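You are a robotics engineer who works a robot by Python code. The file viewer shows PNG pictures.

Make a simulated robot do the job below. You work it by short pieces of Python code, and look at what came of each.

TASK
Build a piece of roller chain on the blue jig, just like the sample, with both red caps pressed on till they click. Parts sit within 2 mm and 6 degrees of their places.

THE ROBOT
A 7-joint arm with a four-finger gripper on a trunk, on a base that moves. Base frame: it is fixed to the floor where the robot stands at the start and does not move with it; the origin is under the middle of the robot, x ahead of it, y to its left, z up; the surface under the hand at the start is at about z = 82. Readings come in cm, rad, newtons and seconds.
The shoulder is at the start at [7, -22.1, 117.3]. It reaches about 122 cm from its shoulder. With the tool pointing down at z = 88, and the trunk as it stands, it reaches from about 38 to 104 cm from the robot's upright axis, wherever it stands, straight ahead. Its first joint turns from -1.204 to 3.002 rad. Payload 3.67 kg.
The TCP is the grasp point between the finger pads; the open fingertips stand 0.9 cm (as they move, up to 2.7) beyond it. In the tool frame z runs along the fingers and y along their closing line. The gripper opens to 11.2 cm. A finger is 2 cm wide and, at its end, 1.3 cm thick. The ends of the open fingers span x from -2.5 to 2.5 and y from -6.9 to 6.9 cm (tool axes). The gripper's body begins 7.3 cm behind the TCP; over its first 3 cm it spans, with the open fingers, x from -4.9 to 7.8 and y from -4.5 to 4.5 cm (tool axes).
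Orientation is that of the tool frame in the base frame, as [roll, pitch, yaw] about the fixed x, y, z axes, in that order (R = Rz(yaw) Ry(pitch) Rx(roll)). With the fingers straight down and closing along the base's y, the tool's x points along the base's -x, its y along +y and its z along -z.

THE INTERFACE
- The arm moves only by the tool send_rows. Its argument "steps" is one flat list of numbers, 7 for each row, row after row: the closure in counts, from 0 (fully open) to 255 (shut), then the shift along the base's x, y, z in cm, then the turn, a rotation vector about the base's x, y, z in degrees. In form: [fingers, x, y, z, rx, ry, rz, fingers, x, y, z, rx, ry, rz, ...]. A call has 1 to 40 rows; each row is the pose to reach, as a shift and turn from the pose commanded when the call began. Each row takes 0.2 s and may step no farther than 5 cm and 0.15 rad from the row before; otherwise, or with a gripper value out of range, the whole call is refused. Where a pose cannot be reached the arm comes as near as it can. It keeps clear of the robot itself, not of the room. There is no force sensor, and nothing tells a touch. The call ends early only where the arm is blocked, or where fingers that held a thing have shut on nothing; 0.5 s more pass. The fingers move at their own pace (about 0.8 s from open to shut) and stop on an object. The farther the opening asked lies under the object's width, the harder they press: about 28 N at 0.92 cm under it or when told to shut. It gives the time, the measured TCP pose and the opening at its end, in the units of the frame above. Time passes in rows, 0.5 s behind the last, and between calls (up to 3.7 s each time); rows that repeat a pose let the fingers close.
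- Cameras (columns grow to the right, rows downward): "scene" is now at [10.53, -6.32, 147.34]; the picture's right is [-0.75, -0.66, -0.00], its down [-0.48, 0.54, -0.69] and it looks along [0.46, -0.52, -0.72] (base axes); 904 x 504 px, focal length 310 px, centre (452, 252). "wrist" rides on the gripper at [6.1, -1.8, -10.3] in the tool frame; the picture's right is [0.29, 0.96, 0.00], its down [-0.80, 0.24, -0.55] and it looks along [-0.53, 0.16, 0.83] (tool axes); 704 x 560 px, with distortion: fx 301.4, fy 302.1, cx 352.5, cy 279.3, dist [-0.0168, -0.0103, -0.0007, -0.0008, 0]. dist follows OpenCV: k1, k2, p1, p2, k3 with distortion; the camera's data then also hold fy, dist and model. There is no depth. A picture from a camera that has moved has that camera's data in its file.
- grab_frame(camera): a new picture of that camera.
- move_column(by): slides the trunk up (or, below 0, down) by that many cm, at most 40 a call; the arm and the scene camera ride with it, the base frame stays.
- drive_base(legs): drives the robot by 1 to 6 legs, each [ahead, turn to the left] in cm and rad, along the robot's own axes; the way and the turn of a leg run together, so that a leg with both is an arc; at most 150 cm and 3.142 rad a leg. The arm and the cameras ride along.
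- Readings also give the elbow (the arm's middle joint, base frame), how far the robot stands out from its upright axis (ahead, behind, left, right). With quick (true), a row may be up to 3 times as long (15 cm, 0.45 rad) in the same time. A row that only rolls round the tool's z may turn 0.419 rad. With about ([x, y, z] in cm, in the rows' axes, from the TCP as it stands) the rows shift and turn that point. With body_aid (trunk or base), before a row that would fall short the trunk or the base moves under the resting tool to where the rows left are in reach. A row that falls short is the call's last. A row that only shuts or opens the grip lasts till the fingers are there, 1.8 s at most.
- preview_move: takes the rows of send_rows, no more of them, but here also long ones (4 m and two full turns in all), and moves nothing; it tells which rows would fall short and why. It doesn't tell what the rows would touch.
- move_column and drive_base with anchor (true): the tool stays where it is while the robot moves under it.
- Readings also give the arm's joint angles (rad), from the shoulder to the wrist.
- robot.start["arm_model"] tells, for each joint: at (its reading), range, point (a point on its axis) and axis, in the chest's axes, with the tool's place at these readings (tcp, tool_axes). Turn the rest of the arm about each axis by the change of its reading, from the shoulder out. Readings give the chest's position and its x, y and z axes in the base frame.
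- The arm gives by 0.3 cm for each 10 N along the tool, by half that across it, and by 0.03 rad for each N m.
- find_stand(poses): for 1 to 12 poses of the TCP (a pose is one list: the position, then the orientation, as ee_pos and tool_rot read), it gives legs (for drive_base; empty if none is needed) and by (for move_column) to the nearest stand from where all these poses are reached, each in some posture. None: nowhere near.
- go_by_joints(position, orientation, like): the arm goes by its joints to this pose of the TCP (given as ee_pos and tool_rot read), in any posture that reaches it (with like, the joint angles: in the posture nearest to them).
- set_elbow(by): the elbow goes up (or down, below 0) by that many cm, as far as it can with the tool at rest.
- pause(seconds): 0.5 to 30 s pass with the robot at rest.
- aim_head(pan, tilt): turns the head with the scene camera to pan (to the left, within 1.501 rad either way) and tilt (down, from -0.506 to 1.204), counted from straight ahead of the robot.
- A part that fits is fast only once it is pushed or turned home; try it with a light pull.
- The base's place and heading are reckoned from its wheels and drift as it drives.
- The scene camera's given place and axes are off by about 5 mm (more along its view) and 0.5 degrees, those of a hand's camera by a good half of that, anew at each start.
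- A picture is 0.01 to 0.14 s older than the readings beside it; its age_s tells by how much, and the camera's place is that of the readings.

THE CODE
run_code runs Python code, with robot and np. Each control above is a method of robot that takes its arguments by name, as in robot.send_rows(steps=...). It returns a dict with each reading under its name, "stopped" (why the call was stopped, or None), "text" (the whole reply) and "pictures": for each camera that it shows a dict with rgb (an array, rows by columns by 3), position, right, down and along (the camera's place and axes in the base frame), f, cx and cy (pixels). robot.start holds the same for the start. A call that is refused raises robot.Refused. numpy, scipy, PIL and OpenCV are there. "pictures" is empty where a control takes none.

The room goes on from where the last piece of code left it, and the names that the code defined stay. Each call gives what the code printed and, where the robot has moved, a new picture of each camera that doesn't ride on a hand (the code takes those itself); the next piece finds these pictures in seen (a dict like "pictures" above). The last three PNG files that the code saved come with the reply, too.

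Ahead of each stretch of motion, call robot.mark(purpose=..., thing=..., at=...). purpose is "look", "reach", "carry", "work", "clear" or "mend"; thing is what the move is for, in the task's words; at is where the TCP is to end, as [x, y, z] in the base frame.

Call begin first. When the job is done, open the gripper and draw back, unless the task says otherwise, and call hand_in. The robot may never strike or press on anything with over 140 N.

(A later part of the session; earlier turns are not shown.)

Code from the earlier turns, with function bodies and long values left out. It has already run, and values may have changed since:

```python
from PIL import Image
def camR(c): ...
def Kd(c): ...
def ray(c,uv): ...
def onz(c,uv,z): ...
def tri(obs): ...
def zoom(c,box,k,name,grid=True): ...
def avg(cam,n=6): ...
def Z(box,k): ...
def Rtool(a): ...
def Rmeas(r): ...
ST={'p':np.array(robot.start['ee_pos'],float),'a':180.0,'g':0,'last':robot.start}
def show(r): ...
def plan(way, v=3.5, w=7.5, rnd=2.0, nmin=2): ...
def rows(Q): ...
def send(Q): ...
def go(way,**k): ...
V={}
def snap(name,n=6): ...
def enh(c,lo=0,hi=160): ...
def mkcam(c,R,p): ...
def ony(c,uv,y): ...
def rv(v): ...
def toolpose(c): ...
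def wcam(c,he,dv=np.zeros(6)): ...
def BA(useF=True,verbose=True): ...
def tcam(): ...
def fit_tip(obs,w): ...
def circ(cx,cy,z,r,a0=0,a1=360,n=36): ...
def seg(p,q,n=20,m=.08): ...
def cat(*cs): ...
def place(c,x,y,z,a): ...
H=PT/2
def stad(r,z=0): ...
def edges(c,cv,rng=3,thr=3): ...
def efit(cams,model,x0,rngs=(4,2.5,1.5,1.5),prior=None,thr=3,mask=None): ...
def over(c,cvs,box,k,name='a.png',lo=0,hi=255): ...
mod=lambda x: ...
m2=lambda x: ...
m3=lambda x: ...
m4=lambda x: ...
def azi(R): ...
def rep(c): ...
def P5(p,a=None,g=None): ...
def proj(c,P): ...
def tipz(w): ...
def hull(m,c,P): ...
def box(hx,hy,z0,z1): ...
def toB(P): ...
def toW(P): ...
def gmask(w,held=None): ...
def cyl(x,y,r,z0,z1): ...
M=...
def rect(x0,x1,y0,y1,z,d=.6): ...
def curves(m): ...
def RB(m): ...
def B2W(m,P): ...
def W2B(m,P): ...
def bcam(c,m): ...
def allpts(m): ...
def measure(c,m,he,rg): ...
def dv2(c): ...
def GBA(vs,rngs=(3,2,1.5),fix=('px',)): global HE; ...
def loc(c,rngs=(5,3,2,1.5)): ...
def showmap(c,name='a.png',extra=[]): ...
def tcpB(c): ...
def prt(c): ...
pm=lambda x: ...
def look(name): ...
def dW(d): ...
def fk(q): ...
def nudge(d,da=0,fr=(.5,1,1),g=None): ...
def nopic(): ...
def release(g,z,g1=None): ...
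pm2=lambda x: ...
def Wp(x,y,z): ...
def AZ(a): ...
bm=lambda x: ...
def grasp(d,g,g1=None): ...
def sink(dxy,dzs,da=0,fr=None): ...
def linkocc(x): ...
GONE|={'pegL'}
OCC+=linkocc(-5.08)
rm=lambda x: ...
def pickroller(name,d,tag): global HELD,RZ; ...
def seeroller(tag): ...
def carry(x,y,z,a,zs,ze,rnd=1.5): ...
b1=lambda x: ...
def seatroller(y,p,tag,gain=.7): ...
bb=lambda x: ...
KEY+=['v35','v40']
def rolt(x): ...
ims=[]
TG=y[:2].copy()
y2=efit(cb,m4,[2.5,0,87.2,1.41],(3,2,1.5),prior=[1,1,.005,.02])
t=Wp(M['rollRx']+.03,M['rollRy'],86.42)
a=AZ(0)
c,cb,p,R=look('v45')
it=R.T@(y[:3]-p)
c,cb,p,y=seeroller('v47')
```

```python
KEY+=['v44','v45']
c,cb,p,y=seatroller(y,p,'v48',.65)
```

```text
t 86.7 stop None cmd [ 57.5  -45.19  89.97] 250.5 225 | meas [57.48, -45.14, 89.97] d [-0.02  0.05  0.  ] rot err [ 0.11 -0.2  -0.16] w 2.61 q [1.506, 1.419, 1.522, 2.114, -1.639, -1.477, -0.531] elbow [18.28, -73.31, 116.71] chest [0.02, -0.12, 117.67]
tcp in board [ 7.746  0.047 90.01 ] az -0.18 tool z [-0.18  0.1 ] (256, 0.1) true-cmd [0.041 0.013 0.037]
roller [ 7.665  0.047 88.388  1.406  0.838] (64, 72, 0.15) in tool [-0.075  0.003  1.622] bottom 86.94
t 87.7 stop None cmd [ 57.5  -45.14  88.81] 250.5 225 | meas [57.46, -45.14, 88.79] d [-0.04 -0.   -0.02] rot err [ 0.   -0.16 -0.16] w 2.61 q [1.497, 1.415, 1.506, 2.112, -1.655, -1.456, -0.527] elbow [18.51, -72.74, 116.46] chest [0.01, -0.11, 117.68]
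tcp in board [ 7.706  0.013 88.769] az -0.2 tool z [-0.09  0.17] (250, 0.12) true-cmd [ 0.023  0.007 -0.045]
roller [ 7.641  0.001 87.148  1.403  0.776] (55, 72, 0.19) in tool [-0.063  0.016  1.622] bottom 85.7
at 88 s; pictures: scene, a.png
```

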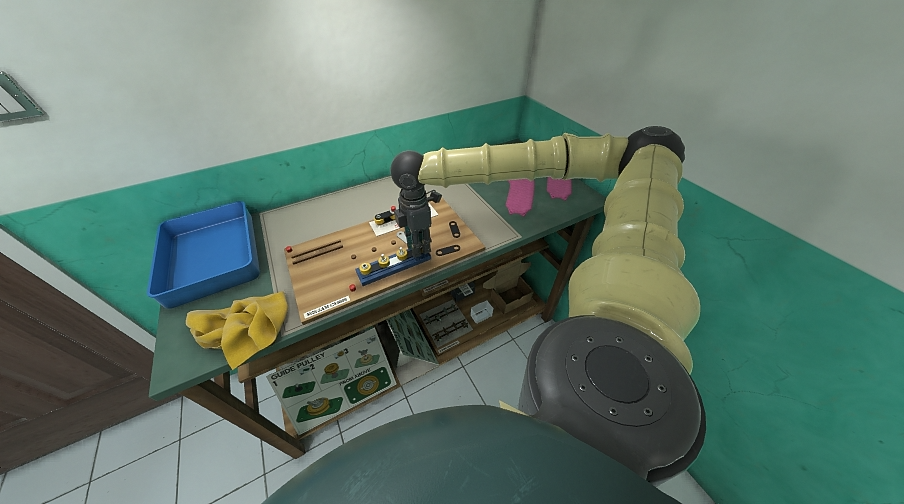

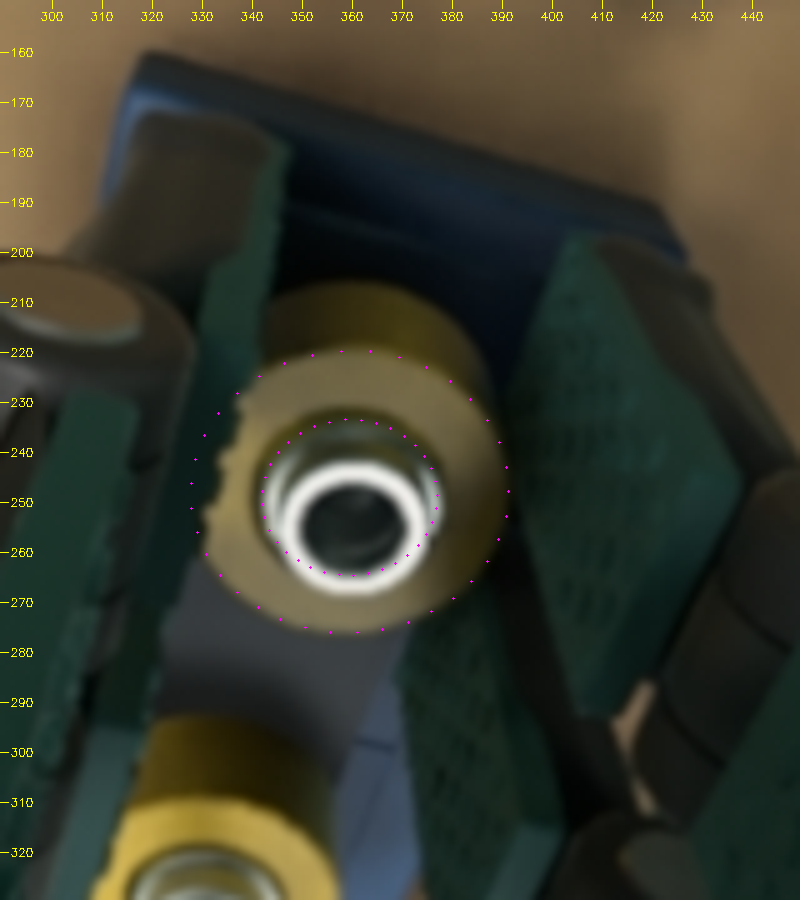

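```python
robot.mark(purpose='clear',thing='fourth yellow roller on its bush',at=[*ST['p'][:2],91.6])
r=release(166,91.6,183);HELD=None;OCC.append(cyl(3*H,0,1.5,85.8,87.3))
c,cb,p,R=look('v49');KEY+=['v49']
GBA(KEY);print({k:round(float(x),3) for k,x in M.items()})
cb=loc(c)
y=efit(cb,b1,[7.6,.02,87.68,.44,.645],(3,2,1.5,1),prior=[1,1,.005,.01,.01]);print('bush',y.round(3),efit.info)
y2=efit(cb,m4,[7.6,0,87.2,1.41],(3,2,1.5),prior=[1,1,.005,.02]);print('roller',y2.round(3),efit.info)
over(cb,[b1(y),m4(y2),m2([-.03,.0,89.1,0,.3])],(280,130,450,380),4,'b.png')
M['ipAa']=(M['ipAa']+180)%360-180
t=Wp(M['ipAx']+.03,M['ipAy'],86.34);a=AZ(M['ipAa']+.15)
robot.mark(purpose='reach',thing='first black plate',at=t.tolist())
r=go([((t[0],t[1],91),a,168),(t,a,168)],v=2.7,rnd=2)
c,cb,p,R=look('v50')
def ipm(x,th=.4,rh=.70,rs=1.207):
    # silhouette seen from the hand camera: near end and hole's near rim etc.
    return place(cat(circ(H,0,-th,rs,-70,90,22),circ(-H,0,0,rs,110,270,22),seg((-H,-rs,0),(H,-rs,0)),circ(H,0,0,rh,-60,90,14),circ(-H,0,0,rh,-70,80,14),circ(H,0,-th,rh,125,260,14),circ(-H,0,-th,rh,125,245,14)),*x[:4])
y=efit(cb,ipm,[M['ipAx'],M['ipAy'],83.7,M['ipAa']],(3,2,1.5));it=R.T@(y[:3]-p);print(y.round(3),efit.info,'in tool',it.round(3))
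over(cb,[ipm(y)],(290,130,450,330),5,'a.png',0,170)
```

```text
t 89.6 stop None cmd [ 57.5  -45.14  91.6 ] 250.5 166 | meas [57.37, -45.03, 91.51] d [-0.13  0.11 -0.09] rot err [ 0.11 -0.2  -0.16] w 3.91 q [1.459, 1.424, 1.607, 2.121, -1.625, -1.511, -0.531] elbow [18.37, -72.99, 116.55] chest [0.04, 0.08, 117.67]
tcp in board [ 7.727 -0.111 91.654] az -0.17 tool z [-0.18  0.22] (285, 0.11) true-cmd [-0.103  0.028  0.051]
HE [-0.055 -0.247  0.033 -0.066 -0.304  0.13 ] sd [0.016 0.014 0.039 0.024 0.025 0.038] med res px 0.1632022044413943
{'x0': 60.098, 'y0': -37.867, 'az': 250.484, 'tx': 0.029, 'ty': 0.03, 'jx': 9.99, 'jy': 2.782, 'jz': 84.842, 'bx0': 3.836, 'bx1': 9.367, 'by': 1.756, 'bz': 85.284, 'pz': 86.742, 'pr': 0.299, 'px': 7.62, 'dx': -0.004, 'dp': 5.995, 'dy': 8.5, 'dz': 83.937, 'dr': 0.696, 'cx0': -0.512, 'cx1': 20.492, 'cy0': 13.592, 'cy1': 21.047, 'cz': 83.607, 'ex0': -25.984, 'ex1': 25.962, 'ey0': -6.008, 'ey1': 21.989, 'ez': 83.244, 'rz': 84.744, 'ro': 1.415, 'ri': 0.838, 'kz': 84.52, 'kr': 0.744, 'hz': 85.642, 'ho': 0.6, 'hi': 0.416, 'iz': 83.692, 'oz': 83.731, 'ir': 0.696, 'orr': 0.408, 'sr': 1.211, 'rollRx': 23.395, 'rollRy': -3.618, 'rollMx': -14.579, 'rollMy': 7.898, 'rollLx': -21.872, 'rollLy': 5.149, 'rollFx': -13.957, 'rollFy': 19.031, 'capNx': -12.357, 'capNy': -2.414, 'capFx': -24.515, 'capFy': 20.124, 'ipAx': 15.628, 'ipAy': -2.051, 'ipAa': -367.894, 'ipBx': 21.669, 'ipBy': 4.949, 'ipBa': -106.017, 'opx': 6.806, 'opy': 8.426, 'opa': -73.87, 'blAx': 16.436, 'blAy': 4.654, 'blAa': -84.604, 'blBx': -5.476, 'blBy': 11.668, 'blBa': -90.726}
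bush [ 7.657 -0.035 87.68   0.442  0.642] (69, 72, 0.06)
roller [ 7.673 -0.034 87.2    1.409] (36, 36, 0.09)
t 91.5 stop None cmd [ 52.93 -51.94  86.33] 242.74 168 | meas [53.0, -51.93, 86.31] d [ 0.07  0.01 -0.02] rot err [ 0.04  0.21 -0.03] w 3.91 q [1.429, 1.559, 1.513, 2.115, -1.676, -1.403, -0.529] elbow [11.2, -73.9, 117.0] chest [0.04, 0.08, 117.67]
tcp in board [15.667 -1.958 86.376] az -7.76 tool z [ 0.01 -0.22] (239, 0.14) true-cmd [ 0.084 -0.039  0.036]
[15.615 -2.061 83.703 -7.843] (117, 120, 0.19) in tool [-0.04   0.099  2.673]
at 91 s; pictures: scene, b.png, w.png, a.png
```

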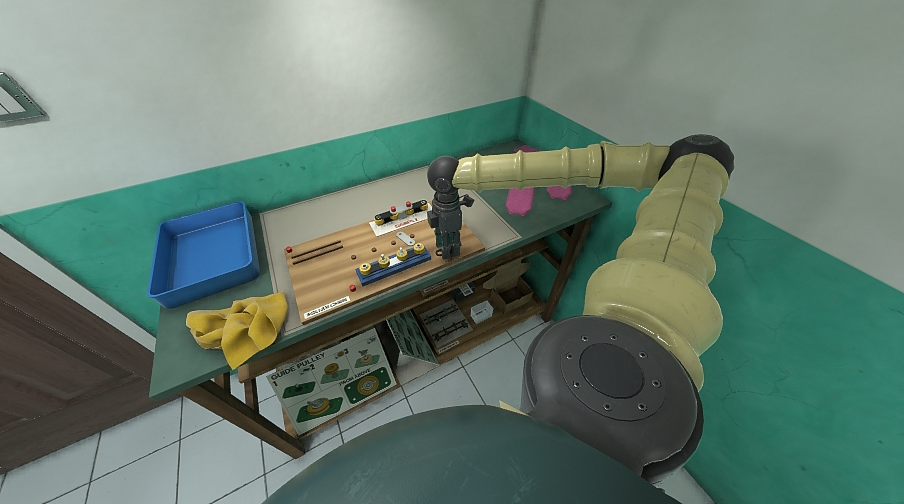

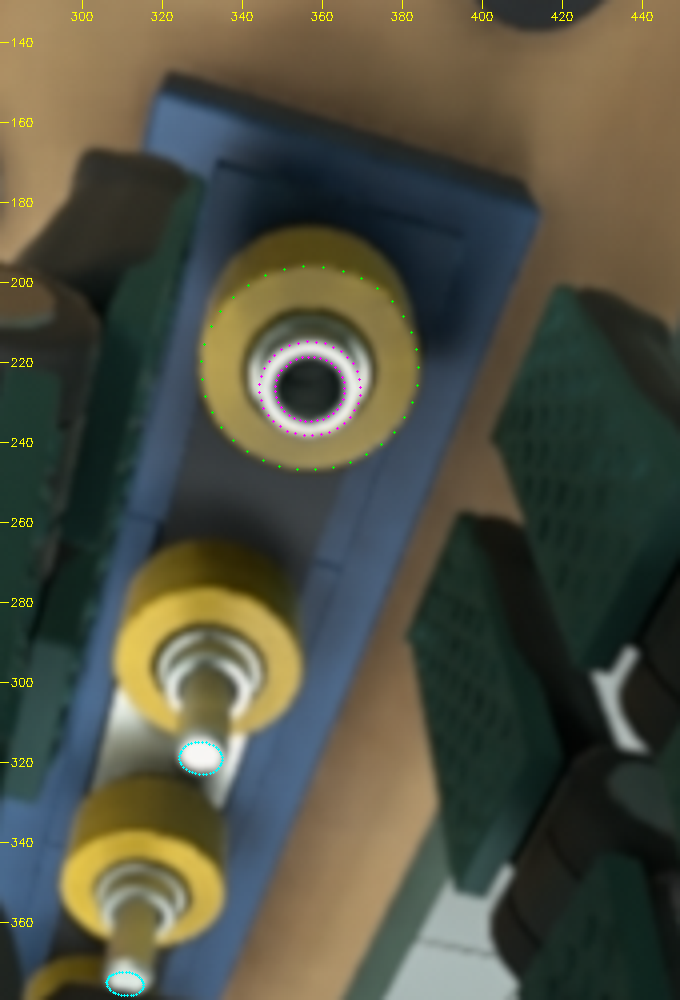

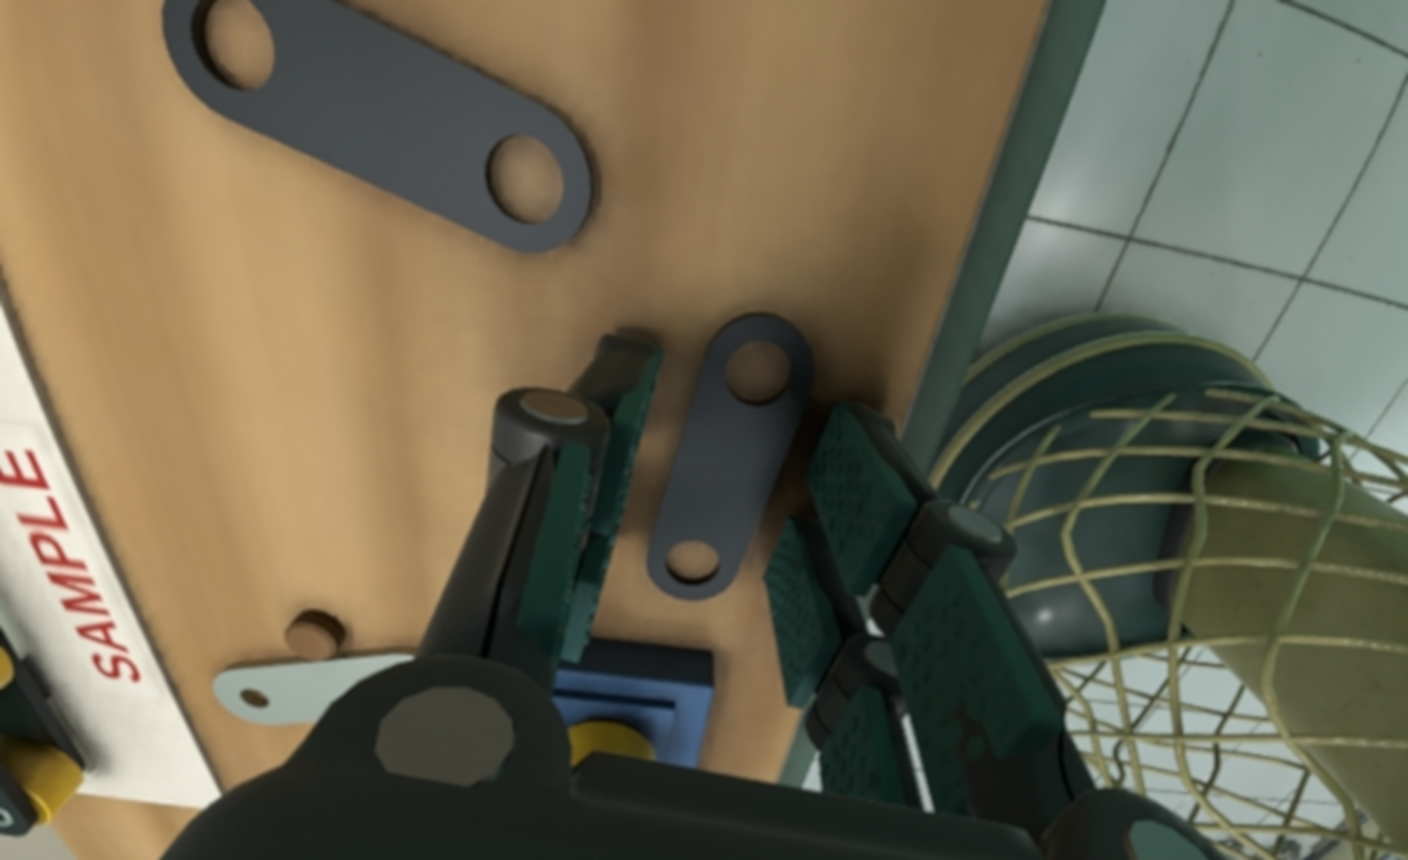

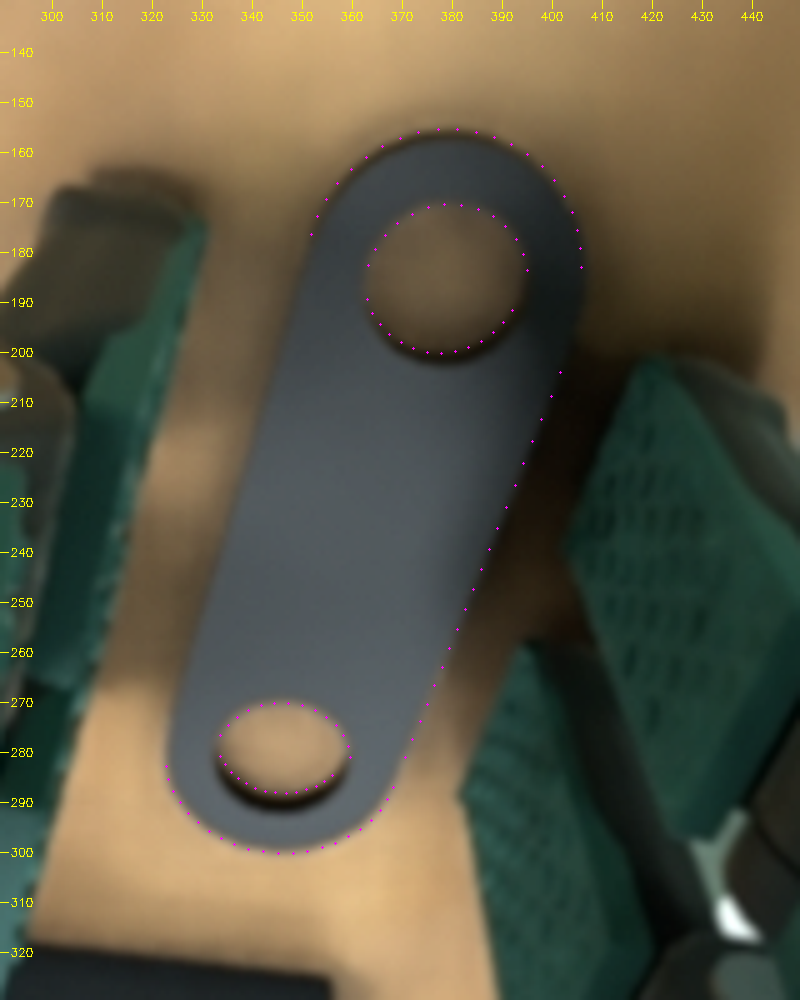

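```python
def pickplate(name,d,tag,mod):
    global HELD,RZ,RA
    r=grasp(d,232);GONE.add(name);HELD=[np.r_[cyl(H,0,1.22,2.5,2.9),cyl(-H,0,1.22,2.5,2.9)]]
    c,cb,p,R=look(tag);a=(azi(R)+180)%360-180
    y=efit(cb,mod,[p[0],p[1],83.7,a],(4,2,1.5),prior=[1,1,.02,5]);RZ=R.T@(y[:3]-p);RA=y[3]-a;print(y.round(3),efit.info,'in tool',RZ.round(3),round(RA,2))
    assert 2.25<r['gripper_width']<2.55
    return c,cb,y
def seeplate(tag,mod):
    c,cb,p,R=look(tag);q=p+R@RZ;a=(azi(R)+180)%360-180
    y=efit(cb,mod,[*q,a+RA],(2,1.5,1),prior=[1,1,.01,5]);print('plate rigid',q.round(3),round(a+RA,2),'fit',y.round(3),efit.info,'bottom',round(q[2]-.4,2));return c,cb,p,np.r_[q,a+RA]
c,cb,y=pickplate('ipA',[-.03,-.07,-.17],'v51',ipm)
TG=np.array([5.10,-.02])
robot.mark(purpose='carry',thing='first black plate onto the right bushes',at=Wp(*TG,90.2).tolist())
r=carry(TG[0]-RZ[0]+.08,TG[1]+RZ[1]+.0,87.88+.4+RZ[2],AZ(0),92.3,93.6,1.2)
c,cb,p,y=seeplate('v52',ipm)
over(cb,[ipm(y),m2([-.03,.0,89.1,0,.3]),bm([*TG,87.66,-.2,.44,.645])],(290,130,450,330),6,'a.png')
```

```text
t 92.4 stop None cmd [ 52.88 -51.89  86.16] 242.74 232 | meas [52.92, -51.82, 86.17] d [0.04 0.07 0.01] rot err [-0.01  0.11  0.09] w 2.41 q [1.429, 1.56, 1.51, 2.121, -1.679, -1.4, -0.527] elbow [11.37, -74.07, 117.11] chest [0.03, 0.08, 117.67]
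tcp in board [15.583 -2.102 86.286] az -7.72 tool z [ 0.01 -0.05] (175, 0.13) true-cmd [0.033 0.036 0.116]
[15.609 -2.121 83.701 -7.606] (107, 120, 0.23) in tool [0.028 0.013 2.584] 0.12
t 94.6 stop None cmd [ 58.37 -42.72  90.86] 250.48 232 | meas [58.53, -42.73, 91.03] d [ 0.16 -0.01  0.17] rot err [ 0.03  0.09 -0.15] w 2.41 q [1.463, 1.372, 1.59, 2.112, -1.634, -1.508, -0.489] elbow [20.71, -72.27, 116.43] chest [0.03, 0.1, 117.67]
tcp in board [ 5.197  0.244 90.978] az -0.1 tool z [ 0.02 -0.09] (244, 0.09) true-cmd [ 0.221 -0.126  0.114]
plate rigid [ 5.226  0.227 88.394] 0.02 fit [ 5.219  0.226 88.393 -0.27 ] (110, 120, 0.22) bottom 87.99
at 95 s; pictures: scene, w.png, a.png
```

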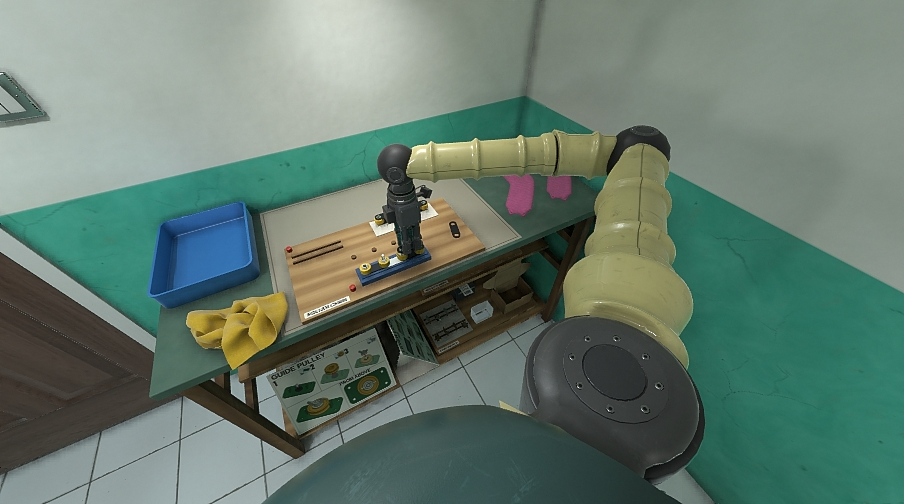

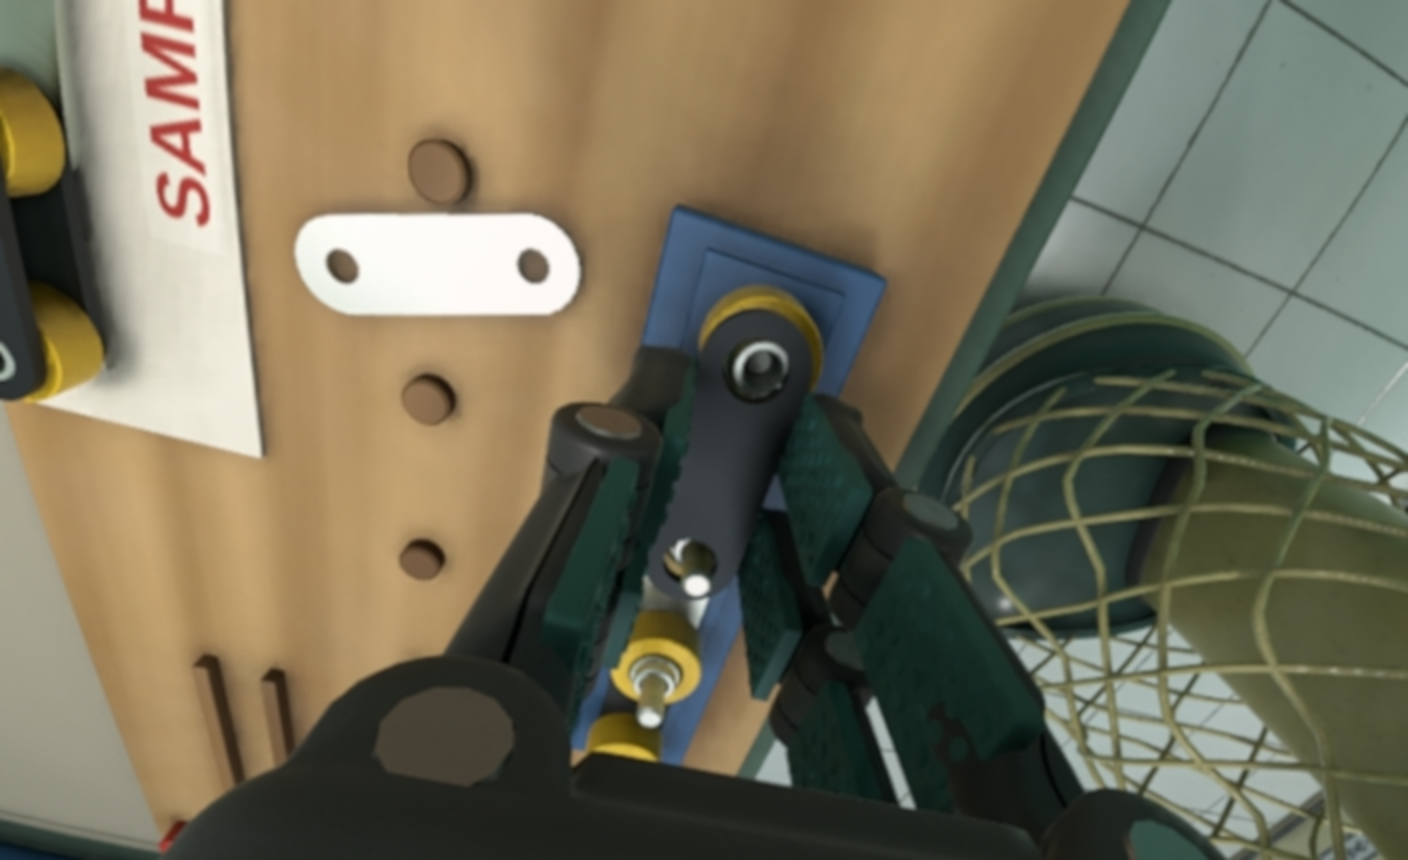

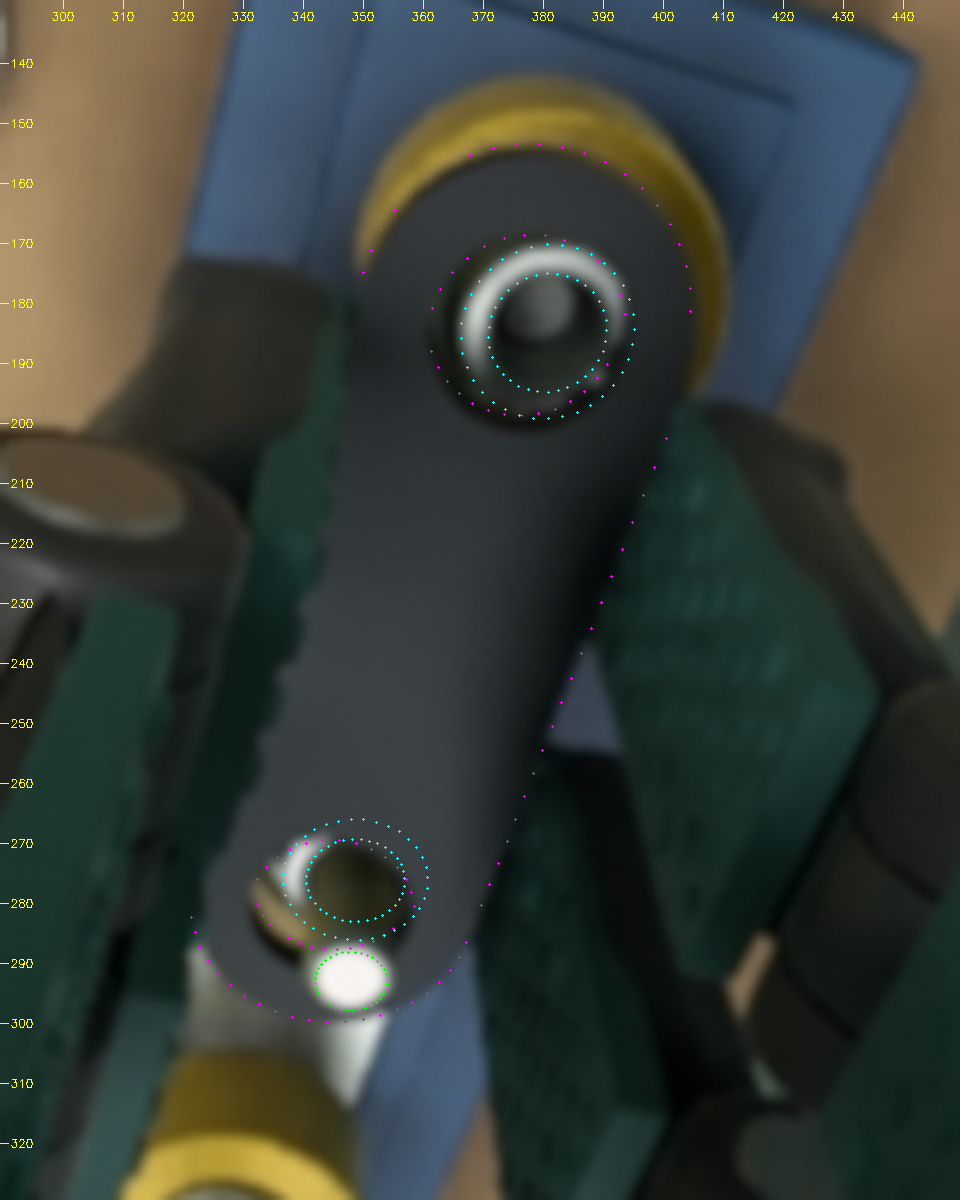

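```python
r=nudge([*((TG-y[:2])*.75),-.2],-.1,fr=(.35,.75,1,1))
c,cb,p,y=seeplate('v53',ipm)
over(cb,[ipm(y),m2([-.03,.0,89.1,0,.3]),bm([*TG,87.66,-.2,.44,.645])],(300,135,430,310),6,'a.png');nopic()
```

```text
t 95.5 stop None cmd [ 58.22 -42.57  90.66] 250.38 232 | meas [58.36, -42.57, 90.65] d [ 0.14  0.   -0.01] rot err [0.03 0.09 0.07] w 2.41 q [1.463, 1.374, 1.587, 2.121, -1.637, -1.504, -0.482] elbow [20.66, -72.34, 116.27] chest [0.04, 0.09, 117.67]
tcp in board [ 5.036 -0.073 90.753] az -0.05 tool z [-0.04 -0.05] (243, 0.09) true-cmd [ 0.119 -0.019  0.088]
plate rigid [ 5.062 -0.089 88.168] 0.07 fit [ 5.059 -0.095 88.165 -0.198] (93, 120, 0.28) bottom 87.77
at 96 s; pictures: scene, a.png
```

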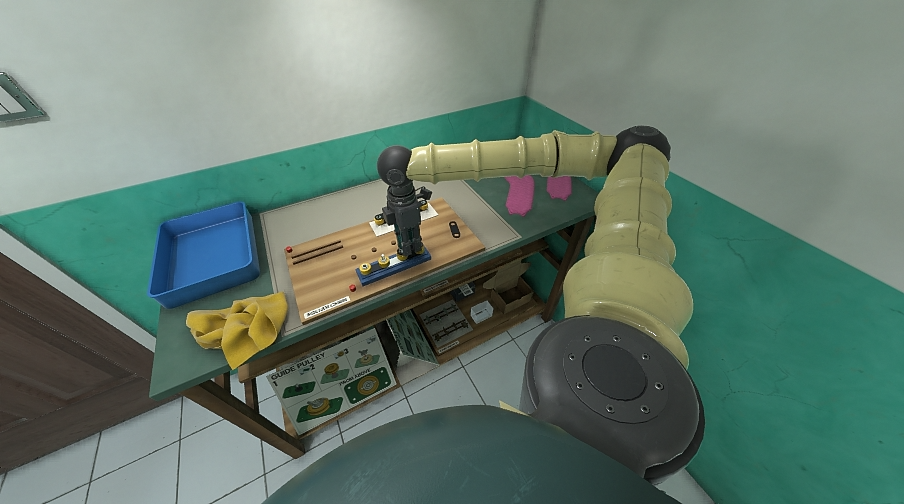

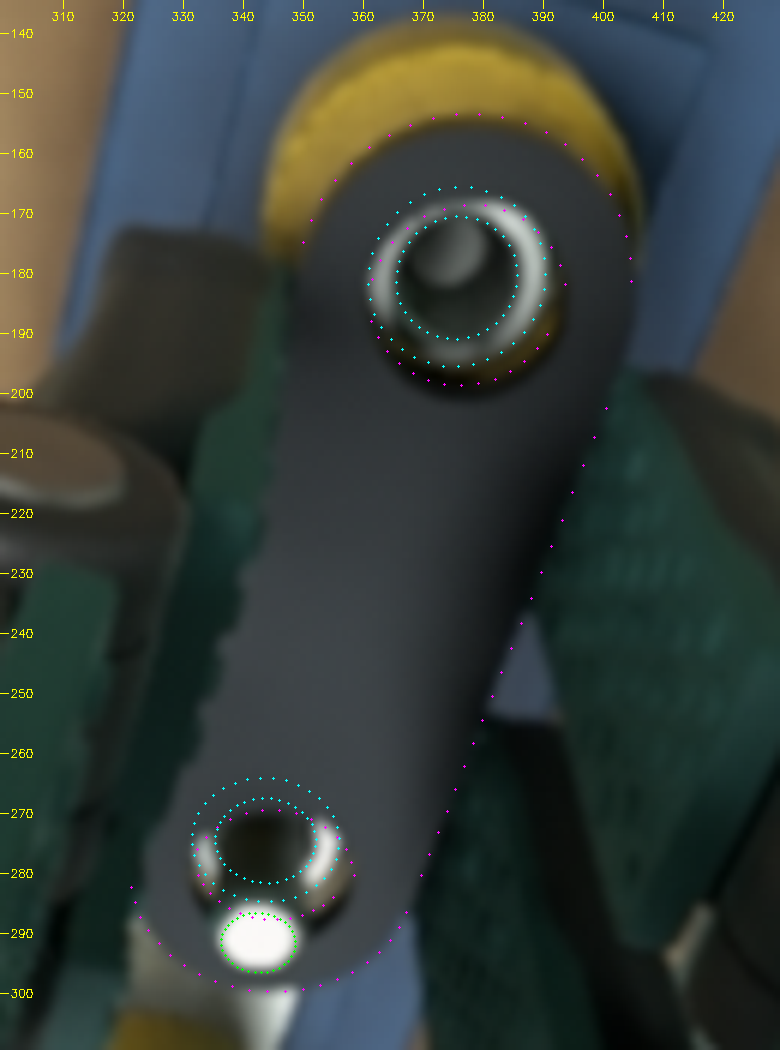

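```python
r=sink([.03,.045],[.03,.12,.3,.48,.5],0,[.7,1,1,1,1])
c,cb,p,y=seeplate('v54',ipm)
over(cb,[ipm(y),m2([-.03,.0,89.1,0,.3]),bm([*TG,87.66,-.2,.44,.645])],(300,135,430,310),6,'a.png');nopic()
```

```text
t 96.7 stop None cmd [ 58.26 -42.62  90.16] 250.38 232 | meas [58.32, -42.56, 90.66] d [0.06 0.06 0.5 ] rot err [-0.02 -0.21  0.07] w 2.41 q [1.463, 1.374, 1.581, 2.122, -1.641, -1.499, -0.478] elbow [20.86, -72.5, 116.53] chest [-0.01, 0.12, 117.68]
tcp in board [ 5.027 -0.17  90.595] az -0.08 tool z [-0.02  0.16] (243, 0.09) true-cmd [-0.002  0.065  0.431]
plate rigid [ 5.054 -0.176 88.011] 0.04 fit [ 5.05  -0.183 88.009 -0.197] (103, 120, 0.33) bottom 87.61
at 97 s; pictures: scene, a.png
```

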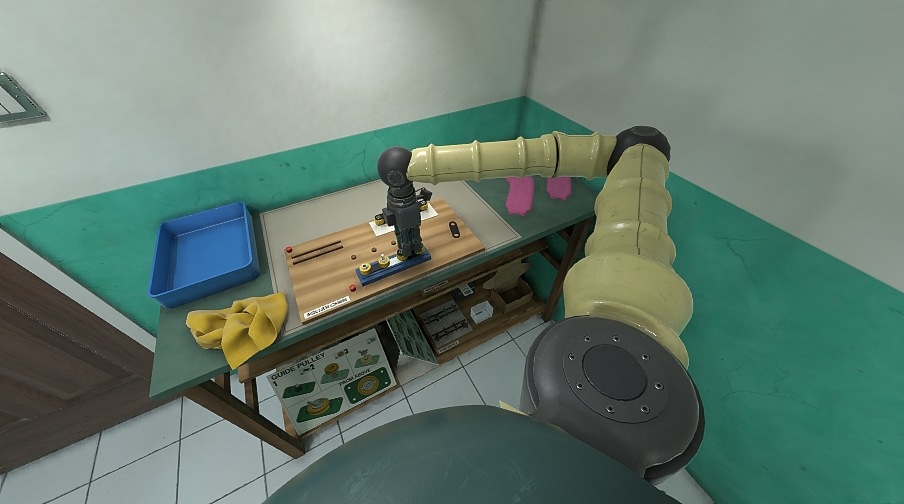

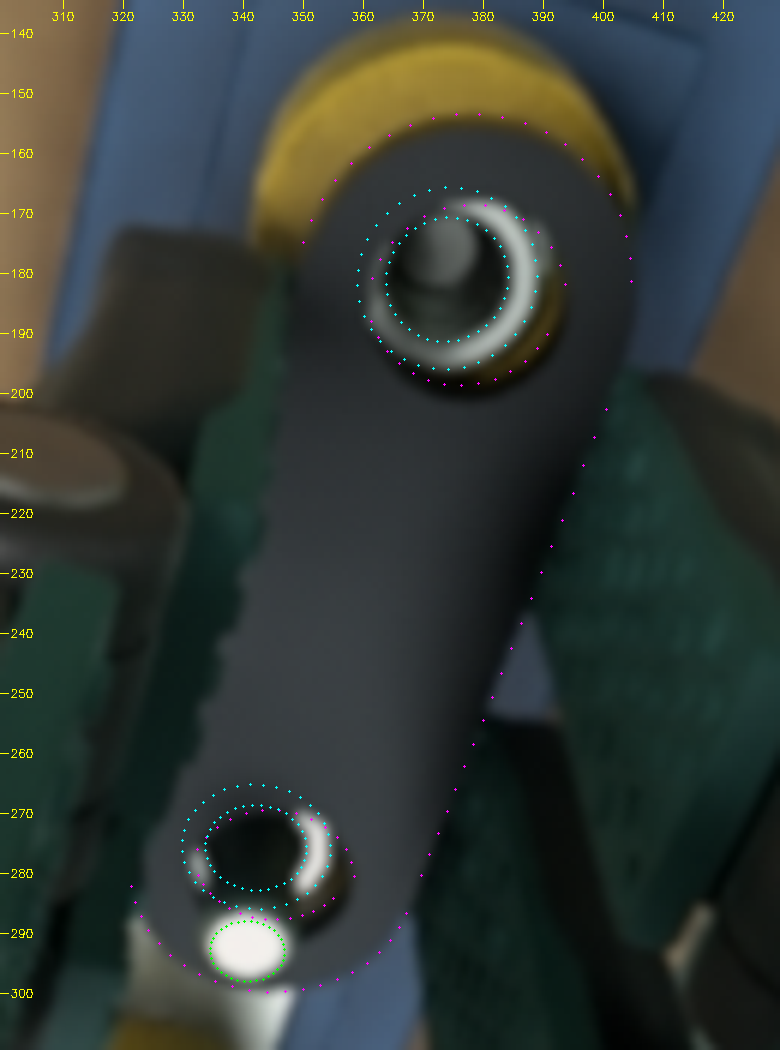

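```python
r=sink([.04,.13],[-.22,-.22,-.2,-.1,-.02],0,[.3,.7,1,1,1])
c,cb,p,y=seeplate('v55',ipm)
over(cb,[ipm(y),m2([-.03,.0,89.1,0,.3]),bm([*TG,87.62,-.2,.44,.645])],(300,135,430,310),6,'a.png');nopic()
```

```text
t 98.1 stop None cmd [ 58.37 -42.7   90.18] 250.38 232 | meas [58.36, -42.47, 90.14] d [-0.01  0.23 -0.04] rot err [ 0.15 -0.09  0.01] w 2.41 q [1.461, 1.374, 1.578, 2.119, -1.642, -1.496, -0.48] elbow [20.86, -72.5, 116.53] chest [0.05, 0.07, 117.67]
tcp in board [ 5.078 -0.078 90.228] az -0.07 tool z [-0.06 -0.02] (239, 0.1) true-cmd [-0.04   0.067  0.044]
plate rigid [ 5.103 -0.092 87.644] 0.05 fit [ 5.074 -0.101 87.644 -0.166] (103, 120, 0.37) bottom 87.24
at 98 s; pictures: scene, a.png
```

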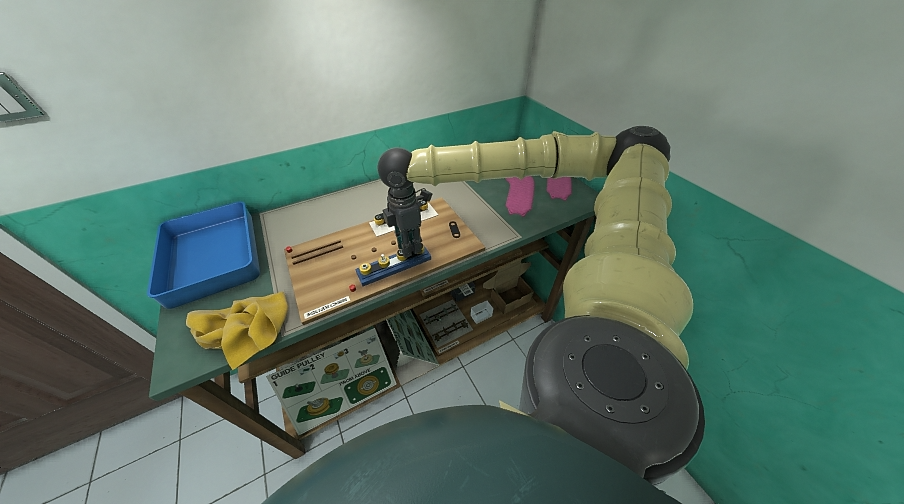

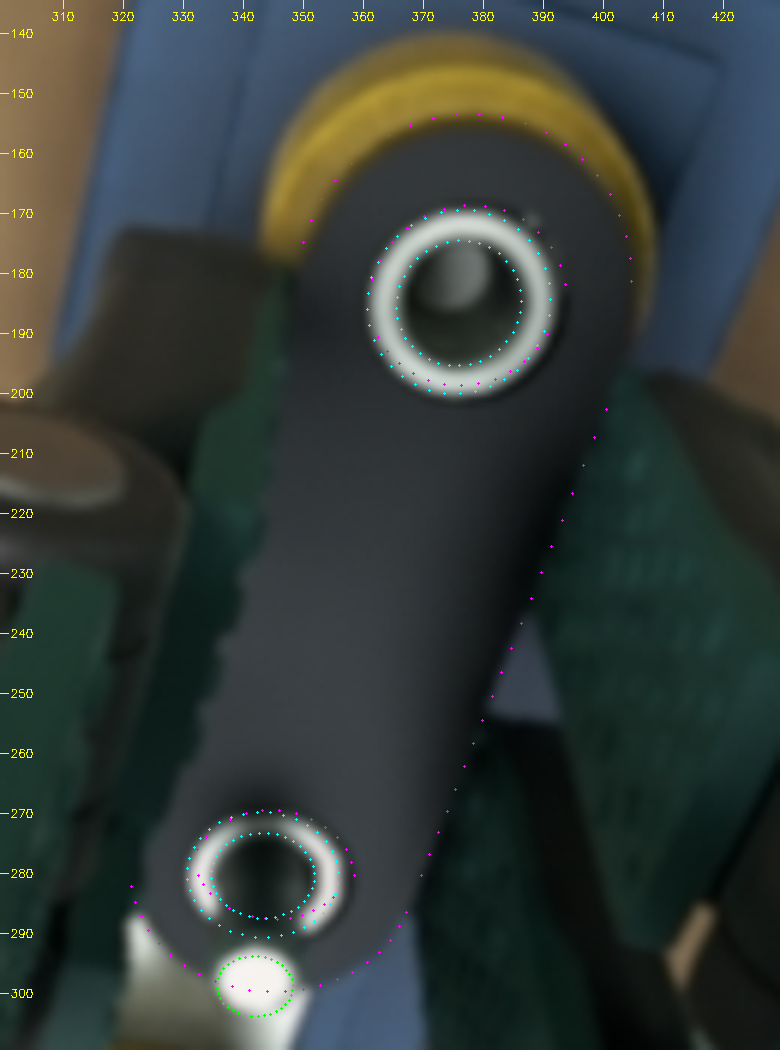

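```python
robot.mark(purpose='clear',thing='first black plate on its bushes',at=[*ST['p'][:2],92.8])
r=release(168,92.8,190);HELD=None
OCC.append(np.r_[cyl(H,0,1.25,87.2,87.7),cyl(3*H,0,1.25,87.2,87.7)])
c,cb,p,R=look('v56')
y=efit(cb,bm,[5.08,0,87.64,0,.44,.64],(3,2,1.5),prior=[1,1,.01,5,.01,.01]);print('link A',y.round(3),efit.info)
over(cb,[bm(y),m2([-.03,.0,89.1,0,.3])],(280,110,450,380),4,'b.png')
t=Wp(M['ipBx'],M['ipBy'],86.34);a=AZ(M['ipBa']+180)
robot.mark(purpose='reach',thing='second black plate',at=t.tolist())
r=go([((t[0],t[1],91.8),a,168),(t,a,168)],v=3,rnd=2)
c,cb,p,R=look('v57')
y=efit(cb,ipm,[M['ipBx'],M['ipBy'],83.7,M['ipBa']+180],(3,2,1.5));it=R.T@(y[:3]-p);print(y.round(3),efit.info,'in tool',it.round(3))
```

```text
t 100.2 stop None cmd [ 58.37 -42.7   92.8 ] 250.38 168 | meas [58.37, -42.47, 92.81] d [0.   0.23 0.01] rot err [ 0.15 -0.09  0.01] w 3.75 q [1.503, 1.375, 1.588, 2.122, -1.607, -1.534, -0.482] elbow [20.79, -72.41, 116.96] chest [0.05, 0.08, 117.67]
tcp in board [ 4.998 -0.033 92.889] az -0.07 tool z [-0.11  0.01] (301, 0.13) true-cmd [0.027 0.127 0.086]
link A [ 5.109 -0.043 87.659 -0.057  0.448  0.646] (143, 144, 0.11)
t 103.4 stop None cmd [ 57.52 -59.94  86.33] 324.47 168 | meas [57.7, -59.93, 86.34] d [0.18 0.01 0.01] rot err [0.21 0.13 0.01] w 3.75 q [1.515, 1.536, 1.445, 1.909, -1.63, -1.398, -2.143] elbow [12.5, -74.28, 116.98] chest [0.03, 0.07, 117.67]
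tcp in board [21.595  5.137 86.431] az 74.02 tool z [-0.17 -0.18] (174, 0.16) true-cmd [0.201 0.008 0.091]
[21.674  4.923 83.673 73.926] (120, 120, 0.14) in tool [-0.173  0.14   2.759]
at 103 s; pictures: scene, b.png, w.png
```

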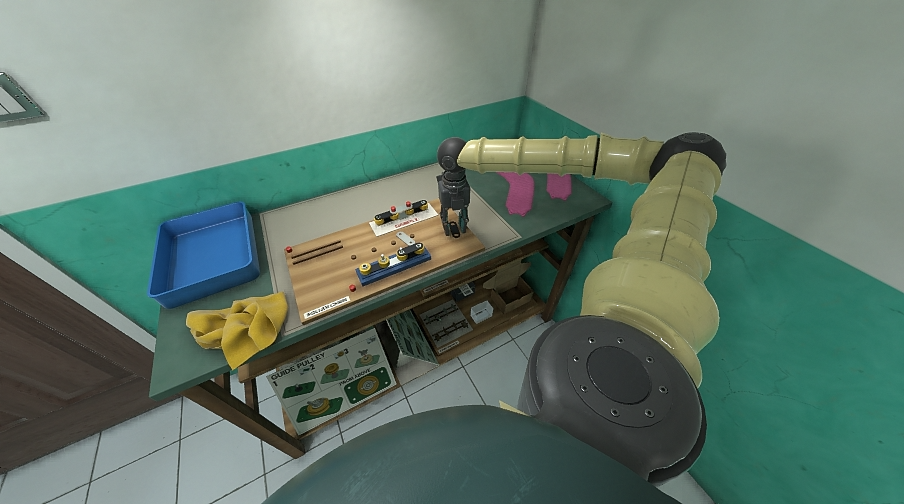

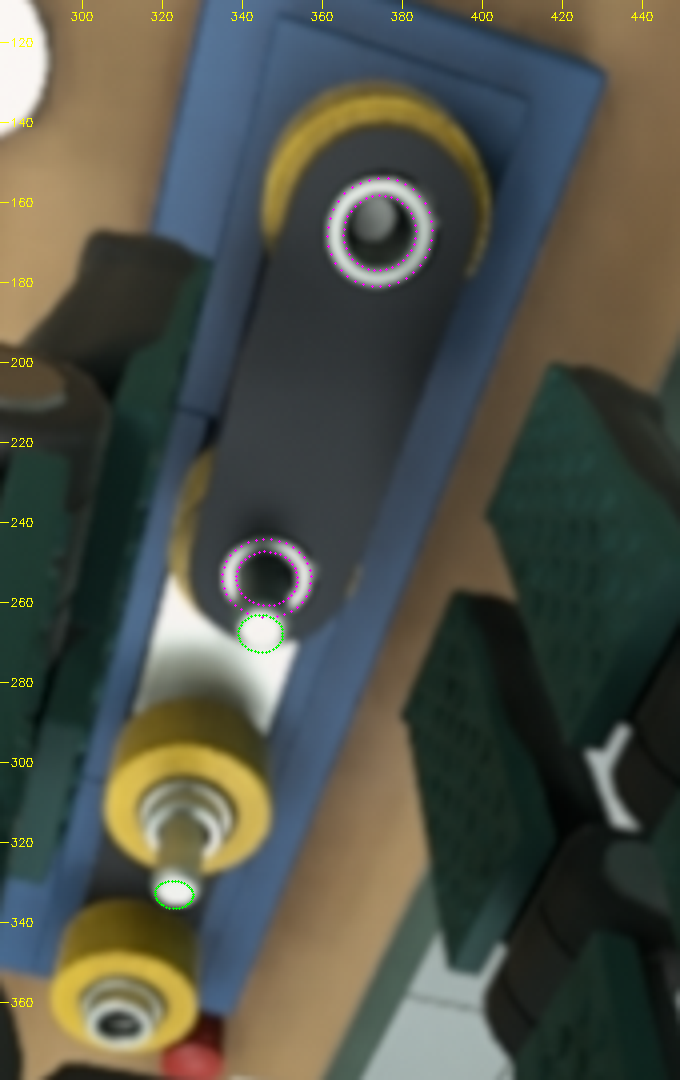

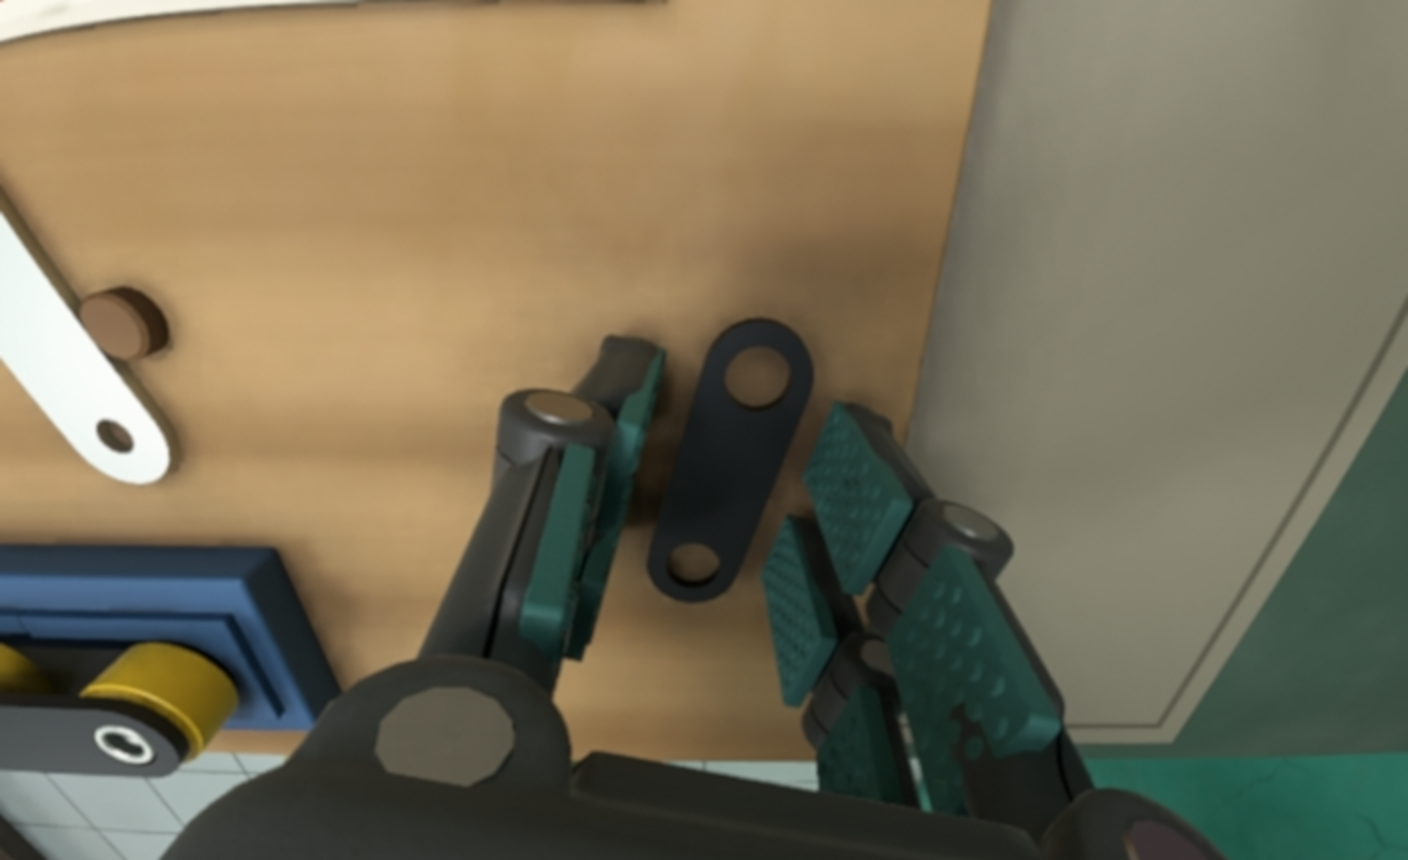

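```python
KEY+=['v50','v57']
c,cb,y=pickplate('ipB',[.05,-.14,-.23],'v58',ipm)
y=efit(loc(V['v39']),bm,[-5.1,-.04,87.64,0,.44,.64],(2,1.5),prior=[1,1,.005,5,.01,.01]);print('link B',y.round(3),efit.info)
TG=y[:2].copy();TA=y[3]
robot.mark(purpose='carry',thing='second black plate onto the left bushes',at=Wp(*TG,90.2).tolist())
t=Wp(TG[0]-RZ[0]+.05,TG[1]+RZ[1],89.3+.4+RZ[2]);p=ST['p'].copy()
r=go([((p[0],p[1],92.8),ST['a'],232),((t[0],t[1],94),AZ(0),232),(t,AZ(0),232)],v=3,rnd=1.3)
c,cb,p,y=seeplate('v59',ipm)
over(cb,[ipm(y),m2([-.03,.0,89.1,0,.3]),bm([*TG,87.64,TA,.44,.645])],(290,130,450,330),5,'a.png')
```

```text
t 104.3 stop None cmd [ 57.37 -59.95  86.1 ] 324.47 232 | meas [57.49, -59.85, 86.31] d [0.12 0.1  0.21] rot err [ 0.3   0.07 -0.11] w 2.37 q [1.513, 1.539, 1.442, 1.913, -1.632, -1.395, -2.143] elbow [12.01, -74.0, 117.14] chest [0.04, 0.08, 117.67]
tcp in board [21.637  4.986 86.311] az 73.91 tool z [-0.24 -0.15] (109, 0.21) true-cmd [0.194 0.018 0.201]
[21.625  4.911 83.686 73.875] (117, 120, 0.12) in tool [-0.066  0.018  2.625] -0.03
link B [-5.114 -0.054 87.678 -0.893  0.443  0.64 ] (129, 144, 0.14)
t 108.0 stop None cmd [ 61.73 -33.15  92.33] 250.48 232 | meas [61.89, -33.1, 92.39] d [0.16 0.05 0.06] rot err [-0.12  0.01  0.31] w 2.37 q [1.663, 1.18, 1.395, 2.105, -1.588, -1.477, -0.311] elbow [30.09, -68.67, 119.37] chest [0.04, 0.08, 117.67]
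tcp in board [-5.127  0.082 92.381] az 0.25 tool z [0.15 0.03] (141, 0.12) true-cmd [0.155 0.082 0.056]
plate rigid [-5.187  0.065 89.756] 0.21 fit [-5.172  0.061 89.757 -0.05 ] (110, 120, 0.23) bottom 89.36
at 108 s; pictures: scene, w.png, a.png
```

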